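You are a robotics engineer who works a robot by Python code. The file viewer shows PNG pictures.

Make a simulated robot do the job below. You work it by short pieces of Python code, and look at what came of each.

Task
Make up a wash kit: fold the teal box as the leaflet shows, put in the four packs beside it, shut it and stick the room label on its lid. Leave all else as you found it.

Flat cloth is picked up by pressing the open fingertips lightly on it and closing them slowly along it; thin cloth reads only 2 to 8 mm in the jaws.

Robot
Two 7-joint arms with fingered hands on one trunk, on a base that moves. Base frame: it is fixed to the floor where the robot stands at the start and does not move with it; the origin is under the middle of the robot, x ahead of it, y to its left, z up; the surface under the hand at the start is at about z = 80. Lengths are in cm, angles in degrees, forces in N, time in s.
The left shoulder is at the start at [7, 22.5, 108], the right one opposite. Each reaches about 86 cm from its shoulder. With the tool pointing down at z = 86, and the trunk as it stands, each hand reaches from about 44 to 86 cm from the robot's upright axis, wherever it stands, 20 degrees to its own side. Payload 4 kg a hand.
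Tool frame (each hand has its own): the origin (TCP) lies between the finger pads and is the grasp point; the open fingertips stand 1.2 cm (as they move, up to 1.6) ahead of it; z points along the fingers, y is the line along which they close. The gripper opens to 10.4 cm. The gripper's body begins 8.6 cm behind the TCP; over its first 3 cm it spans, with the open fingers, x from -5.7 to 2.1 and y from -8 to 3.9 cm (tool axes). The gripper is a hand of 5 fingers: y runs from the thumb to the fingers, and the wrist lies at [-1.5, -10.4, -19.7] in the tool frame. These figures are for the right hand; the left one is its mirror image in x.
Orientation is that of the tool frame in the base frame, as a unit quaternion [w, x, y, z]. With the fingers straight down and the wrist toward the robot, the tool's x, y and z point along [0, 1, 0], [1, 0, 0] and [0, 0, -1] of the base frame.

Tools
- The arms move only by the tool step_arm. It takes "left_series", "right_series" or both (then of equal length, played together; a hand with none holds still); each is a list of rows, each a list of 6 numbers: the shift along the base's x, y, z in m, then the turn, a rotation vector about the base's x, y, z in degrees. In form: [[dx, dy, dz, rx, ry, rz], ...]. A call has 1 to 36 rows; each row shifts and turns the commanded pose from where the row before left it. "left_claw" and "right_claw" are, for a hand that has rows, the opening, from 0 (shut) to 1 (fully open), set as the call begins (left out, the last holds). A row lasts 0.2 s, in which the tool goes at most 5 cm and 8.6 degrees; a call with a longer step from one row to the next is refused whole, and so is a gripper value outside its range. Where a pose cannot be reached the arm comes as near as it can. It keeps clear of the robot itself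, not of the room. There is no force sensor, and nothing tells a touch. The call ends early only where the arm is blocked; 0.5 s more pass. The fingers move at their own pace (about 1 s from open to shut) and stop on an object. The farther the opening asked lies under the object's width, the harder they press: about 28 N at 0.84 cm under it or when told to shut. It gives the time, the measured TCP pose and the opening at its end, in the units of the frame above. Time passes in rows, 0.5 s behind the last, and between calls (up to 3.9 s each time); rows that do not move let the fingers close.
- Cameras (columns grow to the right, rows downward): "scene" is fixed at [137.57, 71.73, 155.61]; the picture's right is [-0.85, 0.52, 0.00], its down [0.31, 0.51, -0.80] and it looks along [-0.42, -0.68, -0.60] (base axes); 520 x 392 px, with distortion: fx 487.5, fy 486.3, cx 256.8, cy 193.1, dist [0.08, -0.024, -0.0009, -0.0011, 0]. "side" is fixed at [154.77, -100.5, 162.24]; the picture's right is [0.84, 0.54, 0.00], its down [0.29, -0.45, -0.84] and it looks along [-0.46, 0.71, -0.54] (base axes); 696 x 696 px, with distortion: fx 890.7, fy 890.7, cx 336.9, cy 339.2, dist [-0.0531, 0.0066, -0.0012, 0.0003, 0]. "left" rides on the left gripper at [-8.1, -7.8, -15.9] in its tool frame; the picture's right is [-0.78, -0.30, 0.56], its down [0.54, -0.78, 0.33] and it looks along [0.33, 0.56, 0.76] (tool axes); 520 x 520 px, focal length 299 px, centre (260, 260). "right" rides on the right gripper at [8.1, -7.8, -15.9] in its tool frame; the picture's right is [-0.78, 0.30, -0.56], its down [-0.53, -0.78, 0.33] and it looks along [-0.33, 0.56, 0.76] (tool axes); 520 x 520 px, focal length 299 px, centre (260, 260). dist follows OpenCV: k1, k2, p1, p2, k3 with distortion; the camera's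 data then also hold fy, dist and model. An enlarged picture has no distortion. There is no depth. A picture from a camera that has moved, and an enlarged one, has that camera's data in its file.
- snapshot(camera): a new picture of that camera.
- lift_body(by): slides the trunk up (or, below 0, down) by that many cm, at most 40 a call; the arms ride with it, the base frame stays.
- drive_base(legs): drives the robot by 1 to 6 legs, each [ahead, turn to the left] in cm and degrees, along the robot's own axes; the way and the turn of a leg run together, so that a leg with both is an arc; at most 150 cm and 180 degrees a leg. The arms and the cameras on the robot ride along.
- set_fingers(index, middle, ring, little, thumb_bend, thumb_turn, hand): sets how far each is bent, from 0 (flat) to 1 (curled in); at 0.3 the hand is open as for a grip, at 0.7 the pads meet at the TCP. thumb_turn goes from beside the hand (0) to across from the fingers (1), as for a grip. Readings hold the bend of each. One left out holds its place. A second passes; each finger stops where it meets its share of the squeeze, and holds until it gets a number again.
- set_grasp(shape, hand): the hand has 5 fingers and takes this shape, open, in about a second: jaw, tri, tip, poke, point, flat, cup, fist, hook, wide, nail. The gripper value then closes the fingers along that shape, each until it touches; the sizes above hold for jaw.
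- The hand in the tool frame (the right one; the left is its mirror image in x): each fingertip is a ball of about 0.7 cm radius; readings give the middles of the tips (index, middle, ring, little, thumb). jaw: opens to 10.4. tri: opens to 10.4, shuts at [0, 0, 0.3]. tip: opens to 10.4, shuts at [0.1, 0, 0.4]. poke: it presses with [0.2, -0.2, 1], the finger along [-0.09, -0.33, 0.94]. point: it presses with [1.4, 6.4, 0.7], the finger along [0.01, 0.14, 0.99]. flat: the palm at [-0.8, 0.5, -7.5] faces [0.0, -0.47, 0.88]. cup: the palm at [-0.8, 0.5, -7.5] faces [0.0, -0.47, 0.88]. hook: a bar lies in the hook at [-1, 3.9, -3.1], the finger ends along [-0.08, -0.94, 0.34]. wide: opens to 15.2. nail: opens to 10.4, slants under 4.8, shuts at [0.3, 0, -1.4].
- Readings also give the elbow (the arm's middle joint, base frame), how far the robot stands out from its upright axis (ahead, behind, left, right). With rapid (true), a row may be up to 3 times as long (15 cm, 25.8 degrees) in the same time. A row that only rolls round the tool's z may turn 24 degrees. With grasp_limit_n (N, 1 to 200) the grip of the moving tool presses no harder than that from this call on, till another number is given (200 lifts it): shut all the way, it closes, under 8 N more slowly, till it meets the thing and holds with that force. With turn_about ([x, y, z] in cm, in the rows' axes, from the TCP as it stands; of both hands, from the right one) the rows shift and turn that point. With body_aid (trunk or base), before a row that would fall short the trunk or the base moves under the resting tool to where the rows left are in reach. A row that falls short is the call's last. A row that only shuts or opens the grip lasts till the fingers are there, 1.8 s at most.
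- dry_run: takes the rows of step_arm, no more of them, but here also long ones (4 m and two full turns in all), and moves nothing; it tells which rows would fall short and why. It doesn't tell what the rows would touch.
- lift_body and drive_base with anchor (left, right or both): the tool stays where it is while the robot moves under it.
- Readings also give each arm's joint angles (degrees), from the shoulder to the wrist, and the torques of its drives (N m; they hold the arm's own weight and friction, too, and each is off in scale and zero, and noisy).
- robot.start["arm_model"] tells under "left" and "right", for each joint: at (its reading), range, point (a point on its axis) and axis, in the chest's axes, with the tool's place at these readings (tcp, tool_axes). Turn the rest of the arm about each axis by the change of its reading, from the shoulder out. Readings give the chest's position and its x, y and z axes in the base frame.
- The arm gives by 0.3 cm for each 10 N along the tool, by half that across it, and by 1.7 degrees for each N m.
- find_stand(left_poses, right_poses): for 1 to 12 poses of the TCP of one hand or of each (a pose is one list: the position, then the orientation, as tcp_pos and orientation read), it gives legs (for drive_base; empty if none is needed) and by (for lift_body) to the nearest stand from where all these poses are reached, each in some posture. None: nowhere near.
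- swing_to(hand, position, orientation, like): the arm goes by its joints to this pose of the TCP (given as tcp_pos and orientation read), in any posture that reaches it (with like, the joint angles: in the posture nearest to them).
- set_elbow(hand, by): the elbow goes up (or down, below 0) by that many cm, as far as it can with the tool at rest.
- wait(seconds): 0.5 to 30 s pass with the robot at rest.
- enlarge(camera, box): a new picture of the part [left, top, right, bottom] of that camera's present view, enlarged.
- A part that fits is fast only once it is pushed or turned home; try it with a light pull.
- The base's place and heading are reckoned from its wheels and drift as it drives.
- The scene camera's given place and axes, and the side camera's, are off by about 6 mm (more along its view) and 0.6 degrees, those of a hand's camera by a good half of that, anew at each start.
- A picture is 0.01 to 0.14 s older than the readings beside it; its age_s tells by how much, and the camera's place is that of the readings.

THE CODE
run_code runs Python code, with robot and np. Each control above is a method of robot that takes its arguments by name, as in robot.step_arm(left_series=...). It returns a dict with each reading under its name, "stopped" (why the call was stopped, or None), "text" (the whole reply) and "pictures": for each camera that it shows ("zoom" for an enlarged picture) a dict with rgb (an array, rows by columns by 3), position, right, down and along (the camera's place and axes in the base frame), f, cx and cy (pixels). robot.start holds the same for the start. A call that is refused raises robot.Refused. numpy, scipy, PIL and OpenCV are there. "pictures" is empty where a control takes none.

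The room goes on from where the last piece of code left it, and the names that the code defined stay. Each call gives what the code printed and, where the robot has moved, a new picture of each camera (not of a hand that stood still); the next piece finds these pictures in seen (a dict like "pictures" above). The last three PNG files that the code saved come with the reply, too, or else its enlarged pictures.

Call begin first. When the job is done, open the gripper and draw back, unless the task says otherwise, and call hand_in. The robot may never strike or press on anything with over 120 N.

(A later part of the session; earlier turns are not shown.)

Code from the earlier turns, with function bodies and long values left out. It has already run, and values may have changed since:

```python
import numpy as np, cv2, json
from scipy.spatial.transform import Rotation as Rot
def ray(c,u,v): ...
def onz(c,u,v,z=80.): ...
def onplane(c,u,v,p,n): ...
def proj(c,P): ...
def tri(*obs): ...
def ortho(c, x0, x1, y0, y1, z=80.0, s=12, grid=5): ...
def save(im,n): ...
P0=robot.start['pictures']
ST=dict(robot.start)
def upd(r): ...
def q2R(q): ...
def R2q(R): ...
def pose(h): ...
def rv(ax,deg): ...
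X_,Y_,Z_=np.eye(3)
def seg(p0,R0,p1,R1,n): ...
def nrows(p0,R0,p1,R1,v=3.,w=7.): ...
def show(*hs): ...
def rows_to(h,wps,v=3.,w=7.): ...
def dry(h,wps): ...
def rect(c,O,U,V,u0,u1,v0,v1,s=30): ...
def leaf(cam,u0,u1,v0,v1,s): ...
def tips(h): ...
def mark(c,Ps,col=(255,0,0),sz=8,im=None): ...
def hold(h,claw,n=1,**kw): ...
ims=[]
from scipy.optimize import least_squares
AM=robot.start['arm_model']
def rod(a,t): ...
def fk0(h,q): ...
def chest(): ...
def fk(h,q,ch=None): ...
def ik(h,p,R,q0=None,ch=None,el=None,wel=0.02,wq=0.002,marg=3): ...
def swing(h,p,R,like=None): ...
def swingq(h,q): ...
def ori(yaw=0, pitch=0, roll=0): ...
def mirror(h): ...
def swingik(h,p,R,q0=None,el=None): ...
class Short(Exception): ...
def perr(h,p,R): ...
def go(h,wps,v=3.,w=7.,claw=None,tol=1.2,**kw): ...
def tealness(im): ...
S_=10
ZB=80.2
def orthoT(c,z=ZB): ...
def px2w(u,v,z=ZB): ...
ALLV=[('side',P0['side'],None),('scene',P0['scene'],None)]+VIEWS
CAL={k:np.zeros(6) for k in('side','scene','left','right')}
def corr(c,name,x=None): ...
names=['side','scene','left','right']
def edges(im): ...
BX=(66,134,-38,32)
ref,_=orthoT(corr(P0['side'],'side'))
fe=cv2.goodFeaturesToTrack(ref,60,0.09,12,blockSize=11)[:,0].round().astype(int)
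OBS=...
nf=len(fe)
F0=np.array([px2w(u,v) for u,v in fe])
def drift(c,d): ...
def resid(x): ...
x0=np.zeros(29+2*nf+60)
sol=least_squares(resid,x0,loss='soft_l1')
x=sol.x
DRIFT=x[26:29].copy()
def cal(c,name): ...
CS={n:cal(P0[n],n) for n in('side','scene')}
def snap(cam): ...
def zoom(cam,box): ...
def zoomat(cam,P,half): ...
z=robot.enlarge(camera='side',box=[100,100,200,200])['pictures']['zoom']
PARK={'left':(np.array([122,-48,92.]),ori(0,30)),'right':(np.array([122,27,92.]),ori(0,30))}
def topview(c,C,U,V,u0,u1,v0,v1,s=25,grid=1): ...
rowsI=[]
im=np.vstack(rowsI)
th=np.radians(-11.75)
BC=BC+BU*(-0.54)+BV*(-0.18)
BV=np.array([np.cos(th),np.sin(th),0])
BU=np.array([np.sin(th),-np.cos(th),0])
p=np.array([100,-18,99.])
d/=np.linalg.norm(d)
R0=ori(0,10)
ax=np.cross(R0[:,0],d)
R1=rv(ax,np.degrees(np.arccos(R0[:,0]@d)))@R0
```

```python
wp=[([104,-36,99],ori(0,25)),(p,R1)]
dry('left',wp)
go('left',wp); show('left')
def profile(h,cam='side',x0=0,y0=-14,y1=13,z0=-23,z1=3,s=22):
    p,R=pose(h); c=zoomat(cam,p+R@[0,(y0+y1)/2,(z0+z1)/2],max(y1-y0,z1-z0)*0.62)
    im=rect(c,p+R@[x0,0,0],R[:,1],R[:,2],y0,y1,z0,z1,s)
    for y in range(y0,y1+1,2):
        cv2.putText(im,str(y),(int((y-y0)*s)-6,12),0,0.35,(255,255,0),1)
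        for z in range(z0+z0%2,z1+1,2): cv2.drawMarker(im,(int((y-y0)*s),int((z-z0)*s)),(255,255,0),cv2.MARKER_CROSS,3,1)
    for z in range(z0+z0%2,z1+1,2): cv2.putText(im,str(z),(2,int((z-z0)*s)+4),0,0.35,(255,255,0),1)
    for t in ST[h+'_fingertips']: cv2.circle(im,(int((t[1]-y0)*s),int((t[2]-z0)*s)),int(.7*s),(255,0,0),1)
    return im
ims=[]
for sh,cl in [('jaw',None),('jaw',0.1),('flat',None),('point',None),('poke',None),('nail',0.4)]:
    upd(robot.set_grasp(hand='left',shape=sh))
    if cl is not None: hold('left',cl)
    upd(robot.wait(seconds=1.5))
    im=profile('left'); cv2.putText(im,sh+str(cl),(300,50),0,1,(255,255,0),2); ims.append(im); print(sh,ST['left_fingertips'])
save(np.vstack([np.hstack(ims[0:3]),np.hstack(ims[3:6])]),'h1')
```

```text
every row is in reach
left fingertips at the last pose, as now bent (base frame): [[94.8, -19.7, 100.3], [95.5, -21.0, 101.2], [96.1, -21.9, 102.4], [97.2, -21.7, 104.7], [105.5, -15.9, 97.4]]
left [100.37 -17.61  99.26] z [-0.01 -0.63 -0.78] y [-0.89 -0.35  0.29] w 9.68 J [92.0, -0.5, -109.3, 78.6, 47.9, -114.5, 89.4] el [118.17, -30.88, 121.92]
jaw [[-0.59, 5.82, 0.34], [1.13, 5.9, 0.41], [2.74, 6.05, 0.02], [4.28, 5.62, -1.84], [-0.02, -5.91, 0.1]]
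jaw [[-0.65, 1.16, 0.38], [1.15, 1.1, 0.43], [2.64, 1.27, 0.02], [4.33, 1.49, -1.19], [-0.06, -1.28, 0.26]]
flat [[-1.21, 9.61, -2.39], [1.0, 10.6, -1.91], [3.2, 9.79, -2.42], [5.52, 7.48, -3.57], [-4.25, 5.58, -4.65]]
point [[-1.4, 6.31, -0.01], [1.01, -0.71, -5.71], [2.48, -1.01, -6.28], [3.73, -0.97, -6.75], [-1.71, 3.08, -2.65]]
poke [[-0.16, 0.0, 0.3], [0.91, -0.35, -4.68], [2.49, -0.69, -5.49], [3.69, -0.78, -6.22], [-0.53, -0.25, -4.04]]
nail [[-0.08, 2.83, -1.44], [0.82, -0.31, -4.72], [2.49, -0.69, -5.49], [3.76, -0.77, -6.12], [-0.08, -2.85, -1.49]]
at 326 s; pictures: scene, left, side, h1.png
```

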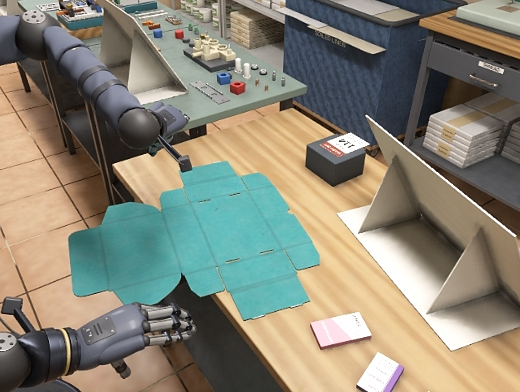

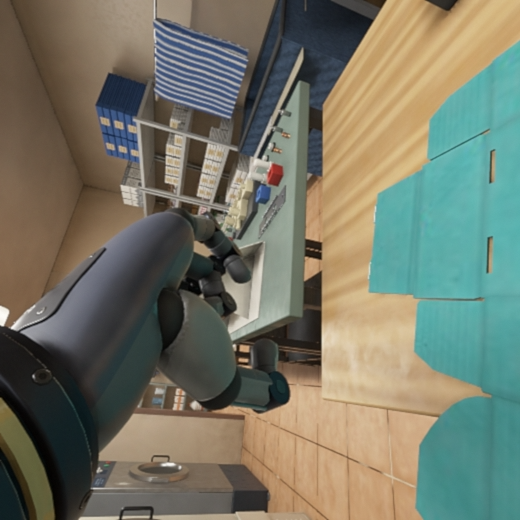

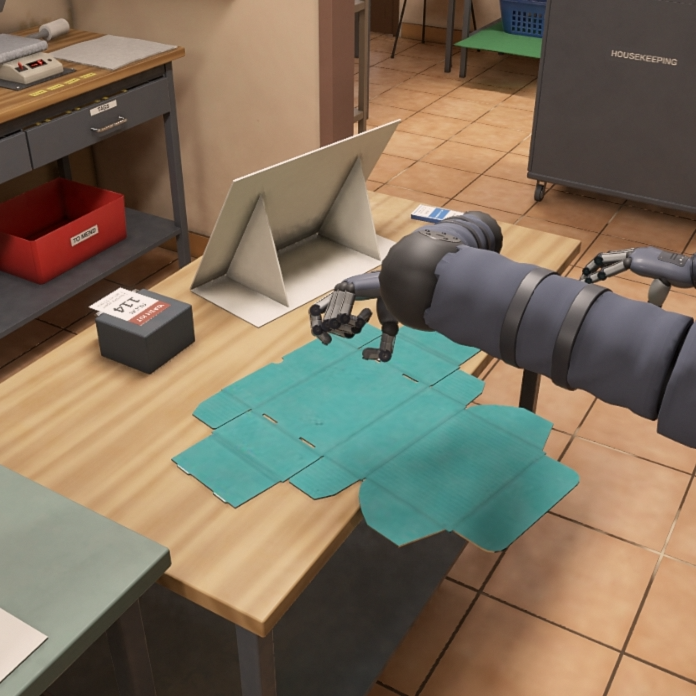

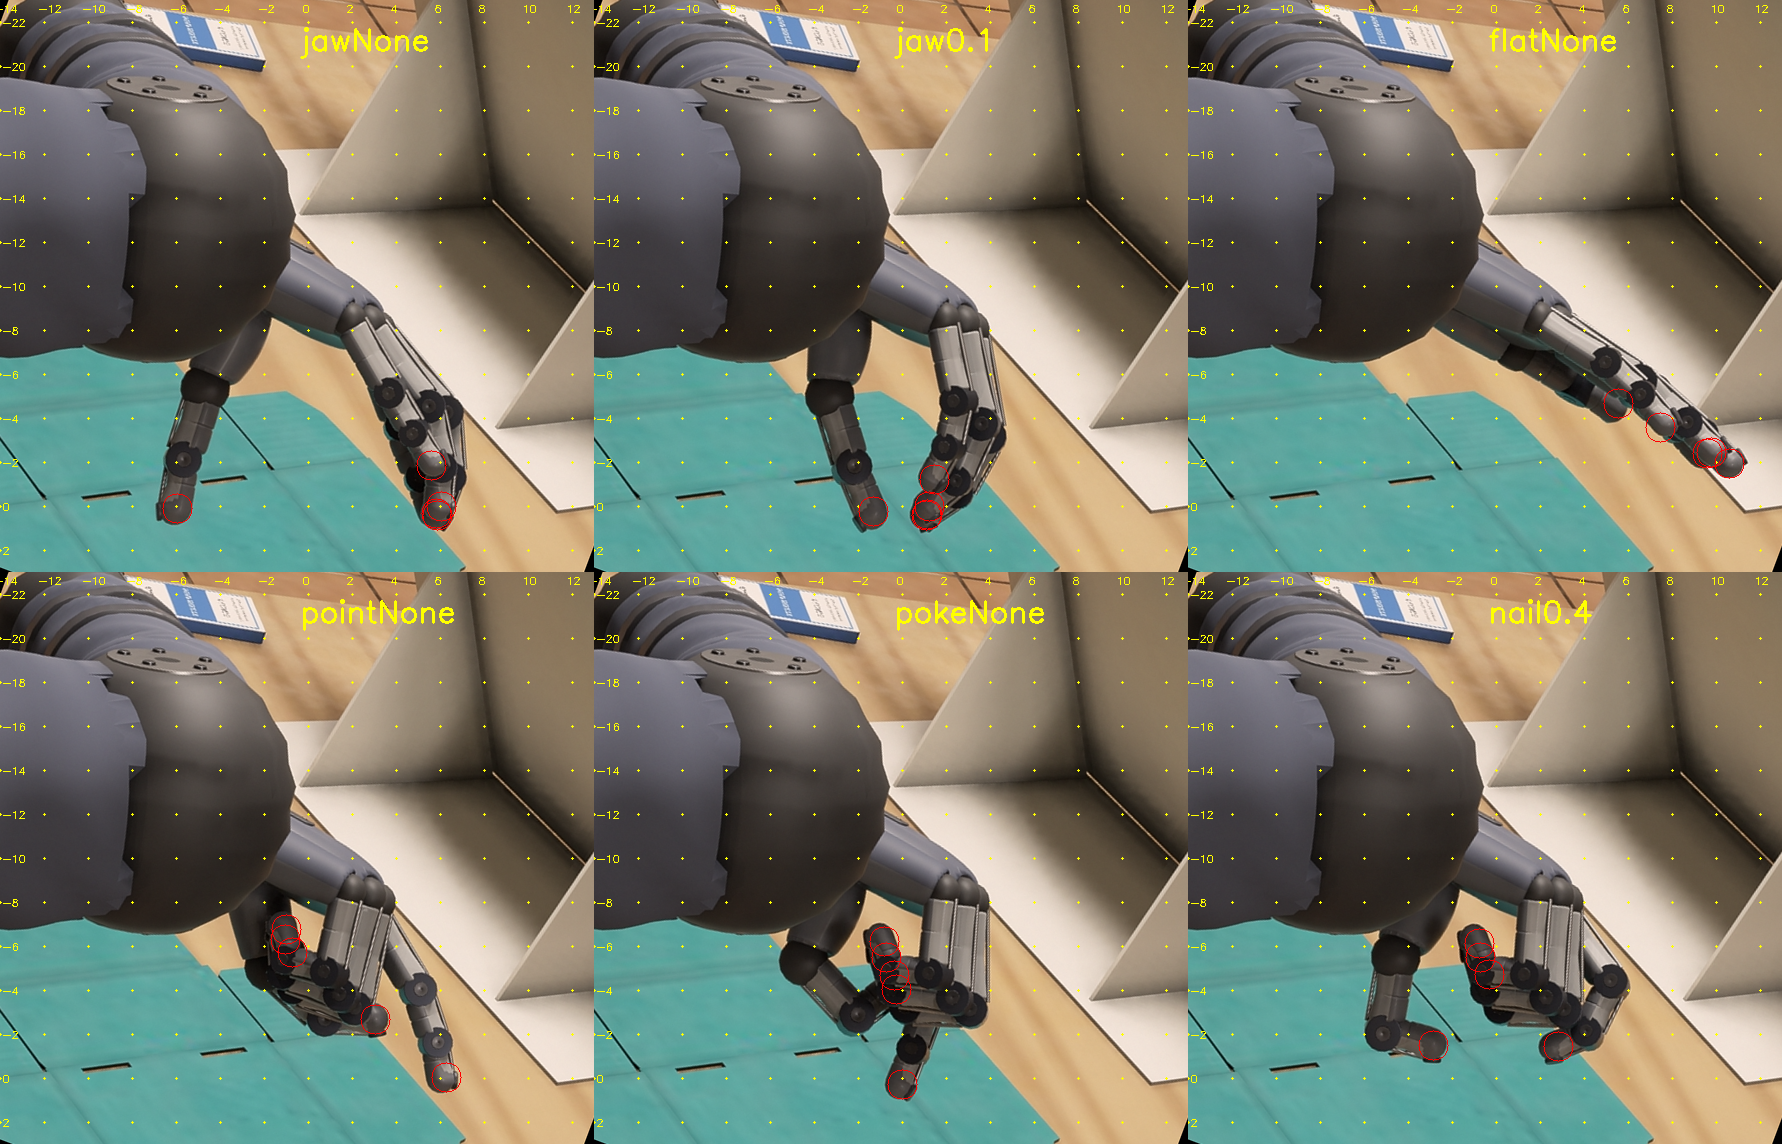

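```python
MCP=np.array([[0.7,2.6,-8.3],[-1.1,3.3,-8.1],[-2.8,2.8,-8.5],[-4.4,2.0,-8.6]]); LNK=np.array([[4.6,2.5,1.9],[5.0,2.8,1.9],[4.7,2.7,1.9],[3.9,2.1,1.7]])
def line_s(a,b,r,st=0.7):
    a=np.array(a,float);b=np.array(b,float);n=max(2,int(np.linalg.norm(b-a)/st)+1); return [np.r_[a+(b-a)*t,r] for t in np.linspace(0,1,n)]
def finger_pts(i,tip):
    m=MCP[i];L=LNK[i];d=np.linalg.norm(tip[1:]-m[1:]); best=None
    for a in np.radians(np.arange(0,125,2.)):
        v=L[0]+L[1]*np.exp(1j*a)+L[2]*np.exp(1j*1.7*a)
        if best is None or abs(abs(v)-d)<best[0]: best=(abs(abs(v)-d),a,v)
    _,a,v=best; t=complex(*(tip[1:]-m[1:])); r=t/v
    js=[L[0]*r,(L[0]+L[1]*np.exp(1j*a))*r]
    return [m]+[np.array([m[0]+(tip[0]-m[0])*f,m[1]+j.real,m[2]+j.imag]) for f,j in zip((.5,.8),js)]+[tip]
def hand_model(h,tp=None):
    tp=np.array(ST[h+'_fingertips'] if tp is None else tp,float).copy(); s=-1 if h=='left' else 1; tp[:,0]*=s
    S=[];N=[]
    def add(n,l): S.extend(l);N.extend([n]*len(l))
    for i,n in enumerate(['index','middle','ring','little']):
        P=finger_pts(i,tp[i]); add(n+'1',line_s(P[0],P[1],.85));add(n+'2',line_s(P[1],P[2],.75));add(n+'3',line_s(P[2],P[3],.7))
    b=np.array([0.8,-2.6,-9.8]);t=tp[4];d=np.linalg.norm(t-b);e=(t-b)/d;o=np.array([0.3,-1,0.2]);o-=e*(o@e);o/=np.linalg.norm(o);bul=np.sqrt(max(0,11**2-d*d))*0.42
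    j1=b+e*d*.42+o*bul;j2=b+e*d*.78+o*bul*.8
    add('thumb0',line_s(b,j1,1.4));add('thumb1',line_s(j1,j2,.85));add('thumb3',line_s(j2,t,.7))
    for x in(0.6,-1.1,-2.8,-4.3): add('palm',line_s([x,1.8,-9.0],[x*.7-.4,-5,-13.6],1.4,1.))
    add('cuff',line_s([-1.5,-7.3,-15.6],[-1.5,-10.4,-19.7],4.4,1.5))
    add('cam',line_s([8.1,-7.8,-15.9],[8.8,-9,-17.5],2.2,1)+line_s([8.8,-9,-17.5],[2,-9.5,-18.5],.8,1))
    S=np.array(S);S[:,0]*=s; return S,np.array(N)
def place(S,p,R): W=S.copy();W[:,:3]=S[:,:3]@R.T+p;return W
TIPS={'flat':[[1.25,9.6,-2.4],[-1.05,10.6,-1.9],[-3.2,9.75,-2.4],[-5.5,7.5,-3.57],[4.2,5.6,-4.6]],
 'poke':[[0.2,0,0.27],[-0.9,-0.36,-4.7],[-2.55,-0.67,-5.5],[-3.7,-0.86,-6.2],[0.54,-0.3,-4.1]],
 'point':[[1.37,6.3,0],[-1.0,-0.7,-5.7],[-2.5,-1,-6.3],[-3.7,-1,-6.7],[1.75,3.1,-2.65]],
 'jaw':[[0.6,5.85,0.3],[-1.1,5.9,0.4],[-2.8,6,0],[-4.3,5.7,-1.9],[0,-5.9,0.15]]}
def tp_of(h,sh):
    t=np.array(TIPS[sh],float); t[:,0]*=(-1 if h=='left' else 1); return t
# ---- box model: flat polygons (u,v), parent, hinge point, hinge axis (positive = valley fold)
def mir(P): return [(-u,v) for u,v in P]
PAN={'base':(None,[(-12.15,-7.7),(12.15,-7.7),(12.15,7.7),(-12.15,7.7)],None,None),
 'front':('base',[(-11.8,-7.7),(11.8,-7.7),(11.8,-15.15),(-11.8,-15.15)],(0,-7.7),(-1,0)),
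 'back':('base',[(-11.8,7.7),(11.8,7.7),(11.8,15.25),(-11.8,15.25)],(0,7.7),(1,0)),
 'lid':('back',[(-11,15.25),(11,15.25),(11,30.15),(-11,30.15)],(0,15.25),(1,0)),
 'tuck':('lid',[(-10.5,30.15),(10.5,30.15),(10.5,35.2),(10,36.4),(8.7,36.95),(-8.7,36.95),(-10,36.4),(-10.5,35.2)],(0,30.15),(1,0))}
for s,n in((1,'P'),(-1,'M')):
    f=(lambda P:P) if s>0 else mir
    ear=[(11.8,7.95),(18.6,7.95),(19,8.4),(19,13.3),(16.5,14.55),(11.8,14.9)]
    PAN['eb'+n]=('back',f(ear),(11.8*s,0),(0,-s)); PAN['ef'+n]=('front',f([(u,-v) for u,v in ear]),(11.8*s,0),(0,-s))
    PAN['dust'+n]=('lid',f([(11,15.5),(12.3,15.75),(14,16.9),(15.6,18.6),(17.55,21.65),(17.55,27.15),(11,29.45)]),(11*s,0),(0,-s))
    PAN['side'+n]=('base',f([(12.15,-7.8),(19.65,-7.8),(19.65,7.8),(12.15,7.8)]),(12.15*s,0),(0,-s))
    PAN['top'+n]=('side'+n,f([(19.65,-7.4),(20.3,-7.4),(20.3,7.4),(19.65,7.4)]),(19.65*s,0),(0,-s))
    PAN['in'+n]=('top'+n,f([(20.3,-7.4),(27.6,-7.1),(27.6,7.1),(20.3,7.4)]),(20.3*s,0),(0,-s))
BOX=dict(x=float(BC[0]),y=float(BC[1]),th=-11.75,z=80.0,**{k:0. for k in PAN if k!='base'})
def bframe(B=None):
    B=B or BOX; t=np.radians(B['th']); return np.array([B['x'],B['y'],B['z']]),np.array([[np.sin(t),-np.cos(t),0],[np.cos(t),np.sin(t),0],[0,0,1]]).T
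def b2w(u,v,w=0,B=None): C,M=bframe(B); return C+M@np.array([u,v,w],float)
def w2b(P,B=None): C,M=bframe(B); return (np.array(P)-C)@M
def ptf(B=None):
    B=B or BOX; C,M=bframe(B); T={}
    for k,(par,poly,hp,ax) in PAN.items():
        if par is None: T[k]=(M,C); continue
        Rp,tp=T[par]; Rk=rod(np.array([*ax,0.]),np.radians(B[k])); o=np.array([*hp,0.]); T[k]=(Rp@Rk,Rp@(o-Rk@o)+tp)
    return T
def ppt(k,u,v,w=0,B=None): R,t=ptf(B)[k]; return R@np.array([u,v,w],float)+t
def polys(B=None):
    T=ptf(B); return {k:np.array([[u,v,0] for u,v in PAN[k][1]])@T[k][0].T+T[k][1] for k in PAN}
def d_poly(Q,poly):
    P=np.array(poly,float);A=P;Bv=np.roll(P,-1,0);E=Bv-A; D=Q[:,None,:2]-A[None]
    t=np.clip((D*E).sum(2)/(E*E).sum(1),0,1); dd=np.linalg.norm(D-t[...,None]*E,axis=2).min(1)
    cr=E[:,0]*D[...,1]-E[:,1]*D[...,0]; ins=(cr>=0).all(1)|(cr<=0).all(1); dd[ins]=0
    return np.hypot(dd,Q[:,2])
def clear_box(W,N,B=None):
    T=ptf(B);out={}
    for k in PAN:
        R,t=T[k]; d=d_poly((W[:,:3]-t)@R,PAN[k][1])-W[:,3]-0.1; i=d.argmin(); out[k]=(round(float(d[i]),2),str(N[i]))
    return out
def d_aabb(Q,lo,hi):
    d=np.maximum(np.array(lo)-Q,Q-np.array(hi)); return np.linalg.norm(np.maximum(d,0),axis=1)+np.minimum(d.max(1),0)
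cs=CS['side']; ZT=79.87
TE0=onz(cs,581,241,ZT);TE1=onz(cs,263,622,ZT); print('table edge',TE0,TE1)
print('green corner',tri((cs,170,549),(CS['scene'],151,134)),'leaf top',tri((cs,233,180),(CS['scene'],367,115)),'leaf base',onz(cs,258,326,ZT),onz(cs,411,249,ZT))
print('disp',onz(cs,149,374,ZT),onz(cs,195,342,ZT),onz(cs,101,355,ZT))
```

```text
table edge [103.2   70.1   79.87] [106.92 -44.87  79.87]
green corner (array([ 94.03, -45.6 ,  85.11]), [0.02, 0.02]) leaf top (array([ 63.19,   7.13, 106.27]), [0.03, 0.03]) leaf base [67.11  6.63 79.87] [75.23 47.47 79.87]
disp [ 61.21 -14.83  79.87] [61.2  -3.4  79.87] [ 50.55 -15.12  79.87]
at 326 s; pictures: none, as the robot has not moved
```

```python
def edge_x(y): return 106.92-0.0323*(y+44.87)
def clear_env(W,N):
    Q=W[:,:3];r=W[:,3];Q2=Q.copy();Q2[:,0]-=edge_x(Q[:,1])
    o={'table':d_aabb(Q2,[-65,-45.5,76.3],[0,70,ZT]),'apron':d_aabb(Q2,[-62,-43,70],[-2.5,67,77]),'green':d_aabb(Q,[38,-140,78],[94.5,-45.6,85.2]),'gleaf':d_aabb(Q,[55,-110,85],[92,-57,113]),
       'disp':d_aabb(Q,[47,-15.2,79],[61.3,-3.3,88])}
    a=np.radians(-11.3);Ml=np.array([[np.cos(a),np.sin(a),0],[-np.sin(a),np.cos(a),0],[0,0,1]]);Q3=(Q-[67.1,6.6,0])@Ml.T
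    o['leaf']=d_aabb(Q3,[-19,-0.3,79],[0,42,106.5])
    out={}
    for k,d in o.items(): d=d-r;i=d.argmin();out[k]=(round(float(d[i]),2),str(N[i]))
    return out
def arm_spheres(pts):
    S=line_s(pts[1],pts[3],6.0,3)+line_s(pts[3],pts[5],4.8,2); return np.array(S),np.array(['arm']*len(S))
def check(h,poses,tp=None,boxes=None,q0=None,lim=1.5,ch=None,verbose=True):
    S,N=hand_model(h,tp); q=q0; res=[]
    for i,(p,R) in enumerate(poses):
        q,e,pts=ik(h,np.array(p,float),R,q0=q,ch=ch); A,AN=arm_spheres(pts)
        W=np.vstack([place(S,p,R),A]);NN=np.r_[N,AN]
        c={**clear_env(W,NN),**clear_box(W,NN,boxes[i] if boxes else None)}
        if verbose: print(i,np.array(p).round(1),'ik %.1f'%e,q.round().astype(int),'el',pts[3].round(),{k:v for k,v in c.items() if v[0]<lim})
        res.append((q,e,c))
    return res
def tip_pose(P,R,t): return (np.array(P,float)-R@np.array(t,float),R)
def draw(c,B=None,hands=(),im=None,col=(255,0,0)):
    im=np.ascontiguousarray(c['rgb']).copy() if im is None else im
    for k,P in polys(B).items():
        if ((P-c['position'])@c['along']).min()<2: continue
        cv2.polylines(im,[(proj(c,P)*16).round().astype(np.int32)],True,col,1,cv2.LINE_AA,4)
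    return im
Rp=ori(70,30); pin=tip_pose(b2w(-7,-2.5,0.75),Rp,tp_of('right','poke')[0])
Bs=[dict(BOX,back=a) for a in (0,60,90,110,120)]
check('right',[pin]*5,tp_of('right','poke'),Bs,lim=3)
R0=ori(-70,42); p0,_=tip_pose([112.5,-15,78.7],R0,tp_of('left','flat')[1])
def hinge_pose(p,R,o,ax,a): Q=rv(ax,a) if abs(a)>1e-9 else np.eye(3); return (o+Q@(p-o),Q@R)
C_,M_=bframe(); HO=b2w(0,7.7,0)
As=[0,20,40,60,80,100,115]
ps=[]
for a in As: ps.append(hinge_pose(p0-M_[:,1]*min(a,90)/90*4,R0,HO,M_[:,0],a))
r=check('left',ps,tp_of('left','flat'),[dict(BOX,back=a) for a in As],q0=[20,50,0,110,60,-20,0],lim=3)
```

```text
0 [90.   4.1 81. ] ik 0.3 [  65   13 -107    9    4   67   68] el [123.  18. 107.] {'table': (0.18, 'index3'), 'base': (-0.05, 'index3'), 'sideM': (1.93, 'thumb1')}
1 [90.   4.1 81. ] ik 0.3 [  64   13 -106    7    4   68   68] el [123.  17. 107.] {'table': (0.18, 'index3'), 'base': (-0.05, 'index3'), 'sideM': (1.93, 'thumb1')}
2 [90.   4.1 81. ] ik 0.3 [  64   13 -106    7    3   68   68] el [123.  17. 107.] {'table': (0.18, 'index3'), 'base': (-0.05, 'index3'), 'dustM': (1.91, 'cam'), 'sideM': (1.93, 'thumb1')}
3 [90.   4.1 81. ] ik 0.3 [  64   13 -106    7    3   68   68] el [123.  17. 107.] {'table': (0.18, 'index3'), 'base': (-0.05, 'index3'), 'dustM': (2.23, 'cuff'), 'sideM': (1.93, 'thumb1')}
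4 [90.   4.1 81. ] ik 0.3 [  64   13 -106    7    3   68   68] el [123.  17. 107.] {'table': (0.18, 'index3'), 'base': (-0.05, 'index3'), 'lid': (1.67, 'palm'), 'ebM': (2.99, 'thumb0'), 'dustM': (0.4, 'cuff'), 'sideM': (1.93, 'thumb1')}
0 [115.7 -20.8  70.2] ik 0.0 [  -2   14   -5   74  100  -66 -105] el [150. -41.  89.] {'table': (2.68, 'little3'), 'lid': (-0.27, 'middle1'), 'tuck': (1.74, 'index1'), 'dustP': (-0.27, 'middle1')}
1 [117.  -21.1  77.3] ik 0.0 [ -2  21  -8  93  89 -67 -64] el [150. -45.  90.] {'table': (2.8, 'little3'), 'lid': (-0.27, 'middle1'), 'tuck': (1.87, 'thumb3'), 'dustP': (-0.27, 'middle1')}
2 [116.  -20.9  84.2] ik 0.0 [  9  25 -13  98  84 -77 -31] el [145. -47.  92.] {'lid': (-0.27, 'middle1'), 'tuck': (2.13, 'thumb3'), 'dustP': (-0.27, 'middle1')}
3 [113.  -20.3  90.1] ik 0.0 [ 26  24 -18  90  85 -90  -8] el [137. -46.  95.] {'lid': (-0.27, 'middle1'), 'tuck': (2.62, 'thumb3'), 'dustP': (-0.27, 'middle1')}
4 [108.5 -19.3  94.4] ik 0.0 [  42   18  -22   69   87 -102    5] el [129. -43.  99.] {'back': (2.5, 'little3'), 'lid': (-0.27, 'middle1'), 'ebP': (2.77, 'little3'), 'dustP': (-0.27, 'middle1')}
5 [103.  -18.2  97.4] ik 0.0 [  65    7  -27   25   85 -111    2] el [121. -36. 109.] {'back': (2.18, 'little3'), 'lid': (-0.27, 'middle1'), 'ebP': (2.43, 'little3'), 'dustP': (-0.27, 'middle1')}
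6 [ 98.3 -17.2  98.6] ik 6.0 [  73    3  -27    7   84 -109    8] el [119. -34. 114.] {'back': (2.18, 'little3'), 'lid': (-0.27, 'middle1'), 'ebP': (2.43, 'little3'), 'dustP': (-0.27, 'middle1')}
at 326 s; pictures: none, as the robot has not moved
```

```python
upd(robot.set_grasp(hand='left',shape='flat'));upd(robot.set_grasp(hand='right',shape='poke'))
go('left',[([108,-30,102],ori(-35,0))]); go('right',[([108,24,96],ori(20,20)),([110,12,102],ori(35,0))])
r=upd(robot.drive_base(legs=[[9,0]])); print(ST['robot x, y, heading']); show()
upd(robot.wait(seconds=0.5))
def flat_offset(c):
    o,m=orthoT(c); L=[]
    for fi,(u,v) in enumerate(fe):
        r=16;sr=14
        if min(u,v)<r+sr or u+r+sr>=o.shape[1] or v+r+sr>=o.shape[0]: continue
        t=ref[v-r:v+r+1,u-r:u+r+1]; w=o[v-r-sr:v+r+sr+1,u-r-sr:u+r+sr+1]
        n=cv2.matchTemplate(w,t,cv2.TM_CCOEFF_NORMED); _,mx,_,(a,b)=cv2.minMaxLoc(n)
        if mx<0.9 or min(a,b)==0 or max(a,b)==2*sr or not m[v+b-sr-r:v+b-sr+r,u+a-sr-r:u+a-sr+r].all(): continue
        da=(n[b,a-1]-n[b,a+1])/(2*(n[b,a-1]-2*n[b,a]+n[b,a+1])); db=(n[b-1,a]-n[b+1,a])/(2*(n[b-1,a]-2*n[b,a]+n[b+1,a]))
        L.append(px2w(u+a-sr+da,v+b-sr+db)-px2w(u,v))
    return np.median(L,0),len(L)
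ZB=80.06
def orthoT(c,z=80.06):
    c2=dict(c); T=tealness(c['rgb']); c2['rgb']=T
    o=ortho(c2,*BX,z=z,s=S_,grid=0); c2['rgb']=np.ones_like(T); m=ortho(c2,*BX,z=z,s=S_,grid=0)
    return cv2.GaussianBlur(np.clip(o,0,1),(0,0),1.5),m>0.99
ref,_=orthoT(CS['side']); fe=cv2.goodFeaturesToTrack(ref,60,0.09,12,blockSize=11)[:,0].round().astype(int)
for h in('left','right'): print(h,flat_offset(snap(h)))
```

```text
[149.37, -10.92, 179.6]
left [ 98.89 -30.22 102.12] z [ 0.01 -0.   -1.  ] y [-0.82  0.57 -0.01] w 0.0 J [97.4, 63.2, -98.0, 119.1, 76.8, -53.2, 26.5] el [125.84, -61.94, 123.45]
right [100.71  12.3  101.82] z [ 0. -0. -1.] y [-0.82 -0.57 -0.  ] w 0.01 J [90.1, 70.9, -89.9, 121.3, 79.3, -54.5, 18.7] el [129.97, 42.21, 121.6]
left (array([0.09, 0.05, 0.  ]), 22)
right (array([ 0.16, -0.08,  0.  ]), 24)
at 336 s; pictures: scene, right, left, side
```

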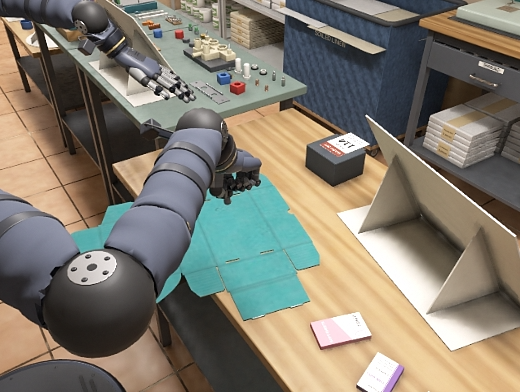

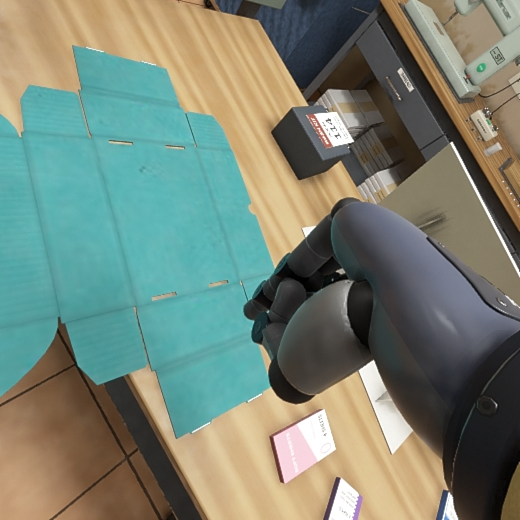

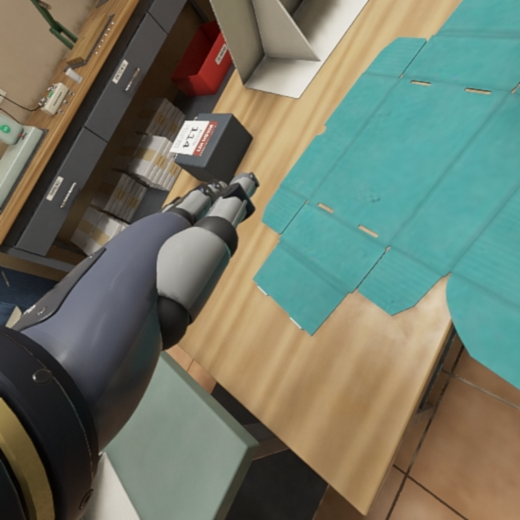

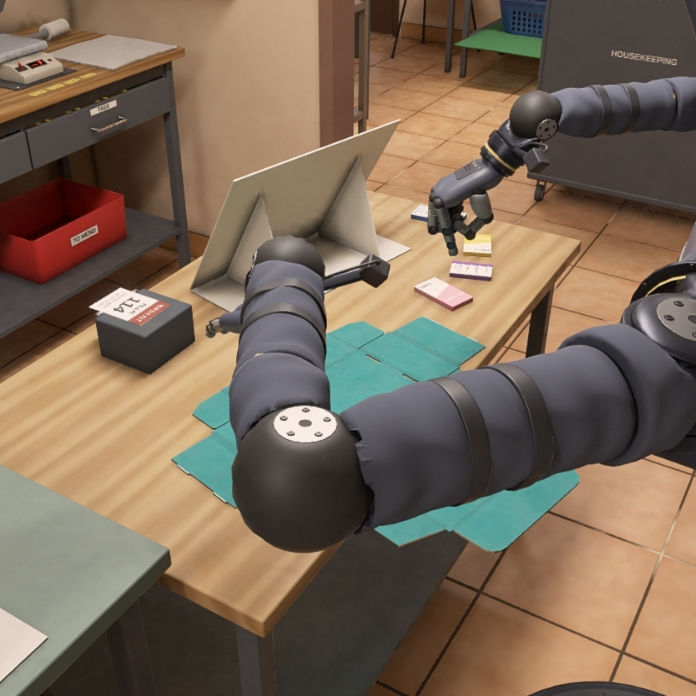

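```python
DRIFT[0]+=0.12; CS={n:cal(P0[n],n) for n in('side','scene')}; BOX['x']+=0.12
def jac(h,P,q=None):
    q=ST[h+'_joint angles'] if q is None else q
    m=AM[h];c,C=chest();R=np.eye(3);t=np.zeros(3);J=[]
    for i in range(7):
        o=c+C@(R@m['P'][i]+t);a=C@R@m['A'][i];J.append(np.cross(a,(P-o)/100))
        Ri=rod(m['A'][i],np.radians(q[i]-m['at'][i])); t=R@(m['P'][i]-Ri@m['P'][i])+t;R=R@Ri
    return np.array(J)
def tq(h): return np.array(ST[h+'_joint torques'],float)
WT=np.array([1/.6,1/.6,1/.4,1/.4,1/.12,1/.12,1/.1])
def force(h,t0,P=None):
    P=tips(h)[0] if P is None else P; J=jac(h,P)
    return np.linalg.lstsq(J*WT[:,None],-(tq(h)-t0)*WT,rcond=None)[0]
def step(h,d,n=1,claw=None,**kw):
    a={h+'_series':[list(map(float,np.r_[np.array(d)/100/n,0,0,0]))]*n}
    if claw is not None: a[h+'_claw']=claw
    return upd(robot.step_arm(**a,**kw))
Rp=ori(70,28); t=np.array(ST['right_fingertips'][0]); pin=tip_pose(b2w(-7,-2.5,0.75+1.5),Rp,t)
check('right',[(pin[0]+[0,0,8],Rp),pin])
go('right',[(pin[0]+[0,0,8],Rp)]); upd(robot.set_elbow(hand='right',by=-10)); go('right',[pin],v=2); show('right')
step('right',[0,0,-0.3]); t0=tq('right')
for i in range(9):
    step('right',[0,0,-0.25]); F=force('right',t0)
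    print(i,pose('right')[0],tips('right')[0],ST['right_fingertips'][0],'F',F.round(1),(tq('right')-t0).round(2))
    if F[2]>14: break
```

```text
0 [90.1  4.2 90.5] ik 0.0 [ 47  44 -54  78 120 -49 -71] el [124.  34. 106.] {}
1 [90.1  4.2 82.5] ik 0.0 [ 42  38 -53  67 122 -49 -83] el [124.  31. 102.] {'base': (1.45, 'index3')}
right [90.18  4.34 82.61] z [-0.17 -0.44 -0.88] y [-0.3  -0.83  0.47] w 0.01 J [31.5, 28.7, -27.1, 68.1, 98.9, -61.4, -77.1] el [126.14, 26.71, 97.6]
0 [90.16  4.23 82.07] [90.27  4.04 81.84] [0.17, 0.01, 0.27] F [0.3 0.2 0.4] [-0.18 -0.03 -0.08 -0.01 -0.07  0.05  0.03]
1 [90.22  4.17 81.76] [90.33  3.98 81.53] [0.17, 0.01, 0.27] F [0.1 0.2 0.5] [-0.54  0.39 -0.39  0.5  -0.1   0.05  0.07]
2 [90.04  4.12 81.48] [90.15  3.94 81.25] [0.17, 0.01, 0.27] F [ 0.2  0.2 -0.1] [ 0.42 -0.33  0.06  0.06  0.01  0.   -0.01]
3 [90.13  4.21 81.29] [90.24  4.03 81.05] [0.17, 0.01, 0.27] F [0.3 0.7 0.6] [-0.32 -0.42 -0.19  0.11 -0.02  0.02  0.02]
4 [89.92  4.3  81.17] [90.06  4.01 80.89] [0.23, 0.07, 0.35] F [0.4 0.8 2.3] [-0.87 -0.52 -0.68 -0.75 -0.29 -0.04 -0.04]
5 [89.93  4.32 81.14] [90.07  4.03 80.86] [0.23, 0.07, 0.35] F [0.2 0.5 4.2] [-1.84 -0.06 -1.25 -1.5  -0.62 -0.1  -0.1 ]
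6 [89.95  4.34 81.13] [90.08  4.05 80.85] [0.23, 0.07, 0.35] F [0.4 2.2 7.5] [-3.15 -0.8  -2.73 -2.12 -0.99 -0.24 -0.11]
7 [90.19  4.31 80.93] [90.24  3.98 80.85] [0.16, 0.22, 0.21] F [ 0.5  2.7 10.2] [-4.44 -1.09 -3.46 -3.12 -1.38 -0.33 -0.22]
8 [90.2   4.33 80.94] [90.26  4.   80.68] [0.17, 0.13, 0.36] F [ 0.9  2.7 12.4] [-5.48 -0.58 -4.2  -3.67 -1.75 -0.27 -0.27]
at 345 s; pictures: scene, right, side
```

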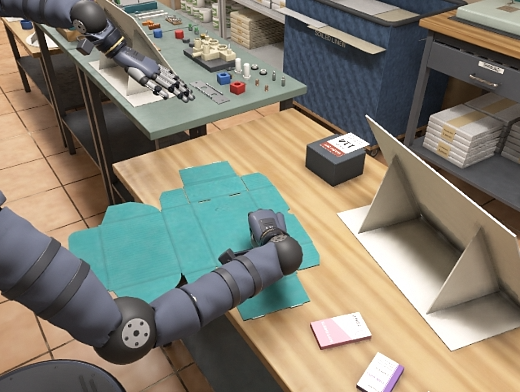

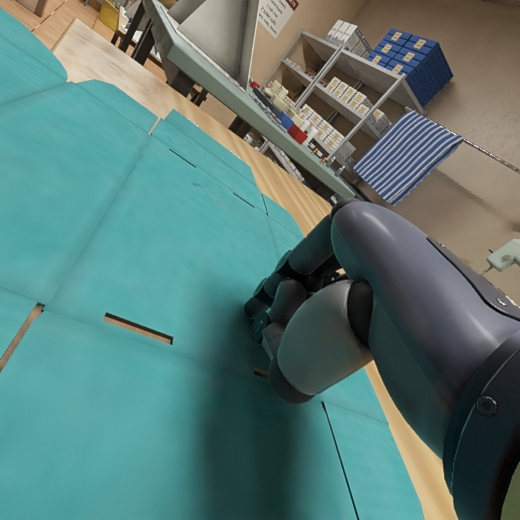

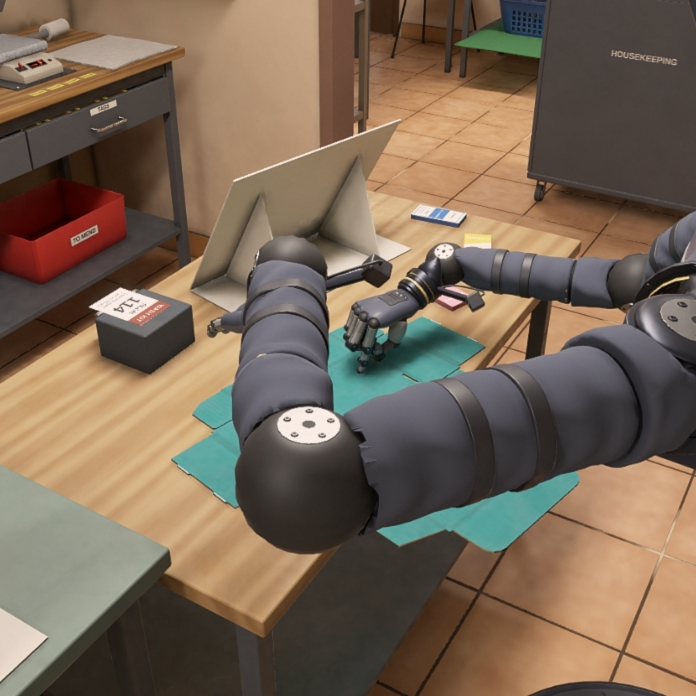

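```python
CMD={'left':pose('left'),'right':(np.array([90.15,4.25,80.05]),Rp)}
def sync(h): CMD[h]=pose(h)
def run(rows,claws=None,**kw):
    # rows: dict hand->list of rows (equal length)
    n=len(next(iter(rows.values())))
    for i in range(0,n,36):
        a={h+'_series':rows[h][i:i+36] for h in rows}
        for h in (claws or {}): a[h+'_claw']=claws[h]
        r=upd(robot.step_arm(**a,**kw))
        t=[l for l in r['text'].split('\n') if (':' not in l or 'short' in l or 'block' in l) and l.strip()]
        if t: print('TXT',t)
        if r['stopped'] or any('short' in l or 'block' in l for l in t):
            for h in rows: sync(h)
            raise Short(str(t)+str(r['stopped']))
        for h in rows:
            p,R=CMD[h]
            for w in rows[h][i:i+36]: p=p+100*np.array(w[:3]); R=Rot.from_rotvec(np.radians(w[3:])).as_matrix()@R
            CMD[h]=(p,R)
    return r
def go2(wps,v=3.,w=7.,claws=None,**kw):
    hs=list(wps);cur={h:CMD[h] for h in hs};rows={h:[] for h in hs}
    for i in range(len(wps[hs[0]])):
        nx={h:(cur[h][0] if wps[h][i][0] is None else np.array(wps[h][i][0],float),cur[h][1] if wps[h][i][1] is None else wps[h][i][1]) for h in hs}
        n=max(nrows(*cur[h],*nx[h],v,w) for h in hs)
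        for h in hs: rows[h]+=seg(*cur[h],*nx[h],n)
        cur=nx
    return run(rows,claws,**kw)
def go(h,wps,v=3.,w=7.,claw=None,**kw): return go2({h:wps},v,w,None if claw is None else {h:claw},**kw)
def step(h,d,v=1.5,claw=None,**kw): return go(h,[(CMD[h][0]+np.array(d,float),None)],v=v,claw=claw,**kw)
def hold(h,claw,**kw): return run({h:[[0.]*6]},{h:claw},**kw)
def dense(h,wps,v=5.,w=15.,start=None):
    p,R=start or CMD[h];out=[]
    for q,S in wps:
        q=p if q is None else np.array(q,float);S=R if S is None else S;n=nrows(p,R,q,S,v,w);d=Rot.from_matrix(S@R.T).as_rotvec()
        out+=[(p+(q-p)*k/n,Rot.from_rotvec(d*k/n).as_matrix()@R) for k in range(1,n+1)];p,R=q,S
    return out
def dry(h,wps):
    r=robot.dry_run(**{h+'_series':rows_to(h,wps,20,40)}); print([l for l in r['text'].split('\n') if 'fingertips' not in l]); return r
def elbow(h,by): r=upd(robot.set_elbow(hand=h,by=float(by))); return r
go('left',[([108,-30,100],ori(-50,20))]); elbow('left',-18); show('left')
R0=ori(-72,46); tl=np.array(ST['left_fingertips'][1]); p0,_=tip_pose([112.3,-15,78.3],R0,tl); fd=R0@[0,.88,.47]
wp=[(p0-fd*14+[0,0,18],R0),(p0-fd*14+[0,0,1],R0),(p0,R0)]
r=check('left',dense('left',wp),lim=3); dry('left',wp)
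```

```text
left [107.9  -29.91 100.1 ] z [-0.22  0.26 -0.94] y [-0.6   0.72  0.34] w 0.0 J [0.8, 57.1, -0.6, 135.3, 74.9, -56.7, -10.1] el [140.19, -60.99, 103.48]
0 [110.3 -30.6  96.6] ik 0.0 [-15  51   8 133  84 -52 -30] el [146. -60. 101.] {}
1 [112.5 -31.2  93.2] ik 0.0 [-23  44  13 129  95 -53 -51] el [150. -57.  99.] {}
2 [114.8 -31.8  89.8] ik 0.0 [-28  37  15 122 105 -59 -70] el [153. -54.  98.] {}
3 [117.1 -32.4  86.4] ik 0.0 [-29  32  15 114 112 -67 -85] el [154. -51.  96.] {}
4 [119.3 -32.9  83. ] ik 0.0 [-29  29  15 104 117 -76 -97] el [155. -50.  96.] {}
5 [119.3 -32.9  78.8] ik 0.0 [ -26   27   12   96  116  -78 -104] el [154. -49.  94.] {}
6 [119.3 -32.9  74.5] ik 0.0 [ -23   25    9   87  115  -80 -110] el [152. -48.  93.] {}
7 [119.3 -32.9  70.3] ik 0.0 [ -18   23    7   76  114  -82 -117] el [150. -47.  92.] {'dustP': (1.92, 'middle3')}
8 [119.3 -32.9  66. ] ik 0.0 [ -13   22    5   64  113  -85 -125] el [148. -46.  91.] {}
9 [118.  -28.7  67.1] ik 0.0 [ -14   19    3   71  110  -80 -120] el [148. -44.  91.] {'dustP': (2.74, 'middle2')}
10 [116.6 -24.5  68.2] ik 0.0 [ -14   16    0   76  107  -75 -116] el [148. -43.  90.] {'lid': (1.9, 'middle3'), 'dustP': (1.47, 'middle1')}
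11 [115.2 -20.3  69.3] ik 0.0 [ -13   13   -3   79  104  -70 -113] el [148. -41.  90.] {'table': (2.37, 'little3'), 'lid': (0.37, 'middle1'), 'tuck': (2.61, 'thumb3'), 'dustP': (0.37, 'middle1')}
['every row is in reach']
at 351 s; pictures: scene, left, side
```

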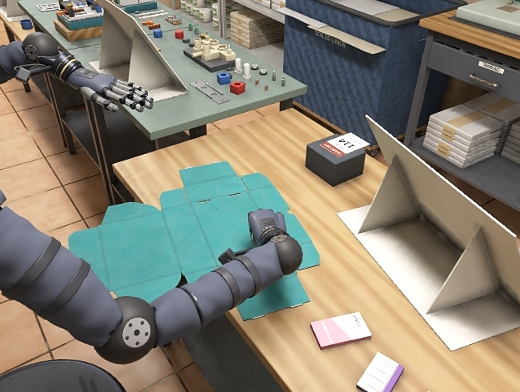

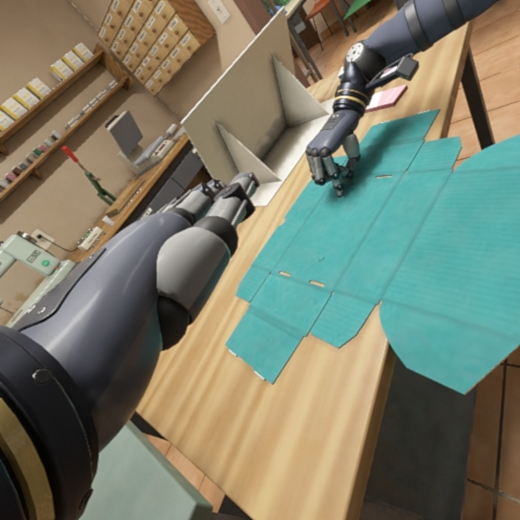

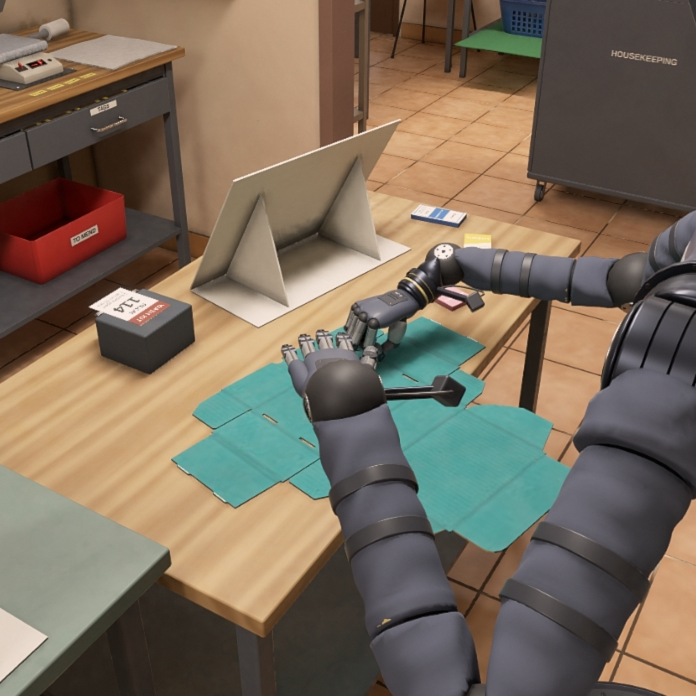

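```python
wp=[(p0-fd*16+[0,0,19],R0),(p0-fd*16+[0,0,0.5],R0),(p0-[0,0,0.5],R0)]
go('left',wp); show('left'); tL=tq('left')
C_,M_=bframe(); HO=b2w(0,7.7,0)
def liftpose(a): return hinge_pose(p0-M_[:,1]*min(max(a,0),90)/90*4,R0,HO,M_[:,0],a)
for a in (3,8,16,25,35):
    go('left',[liftpose(a)],v=1.5,w=4); print(a,'FL',force('left',tL,tips('left')[1]).round(1),'FR',force('right',t0).round(1),ST['left_fingertips'][1])
def views(B=None,P=None,half=26,cams=('side','scene'),name='v'):
    P=b2w(0,5,6) if P is None else P; ims=[]
    for cam in cams:
        c=zoomat(cam,P,half) if cam in CS else snap(cam); LV_[cam]=c; im=draw(c,B) if B is not False else c['rgb']
        if im.shape[0]!=696: im=cv2.resize(im,None,fx=696/im.shape[0],fy=696/im.shape[0],interpolation=cv2.INTER_CUBIC)
        ims.append(im)
    save(np.hstack(ims),name)
LV_={}
views(dict(BOX,back=33),P=b2w(0,12,6),half=30)
```

```text
left [115.07 -20.33  68.69] z [-0.22  0.68 -0.7 ] y [-0.21  0.66  0.72] w 0.0 J [-12.2, 14.7, -4.9, 77.8, 106.3, -69.1, -114.0] el [146.98, -41.52, 89.84]
3 FL [-0.5  0.9  0.1] FR [-1.  -0.7 11.8] [1.15, 10.6, -1.96]
8 FL [ 0.1  1.6 -0.6] FR [-0.4  0.1 11.9] [1.09, 10.45, -1.89]
16 FL [ 0.7  2.2 -0.8] FR [-0.3  0.2 11.9] [1.09, 10.45, -1.89]
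25 FL [ 2.1  2.3 -1.8] FR [ 0.1  1.4 12.2] [0.98, 10.58, -1.89]
35 FL [ 2.6  4.1 -3.1] FR [-1.2  0.2 11. ] [1.11, 10.77, -1.93]
at 360 s; pictures: scene, left, side, v.png
```

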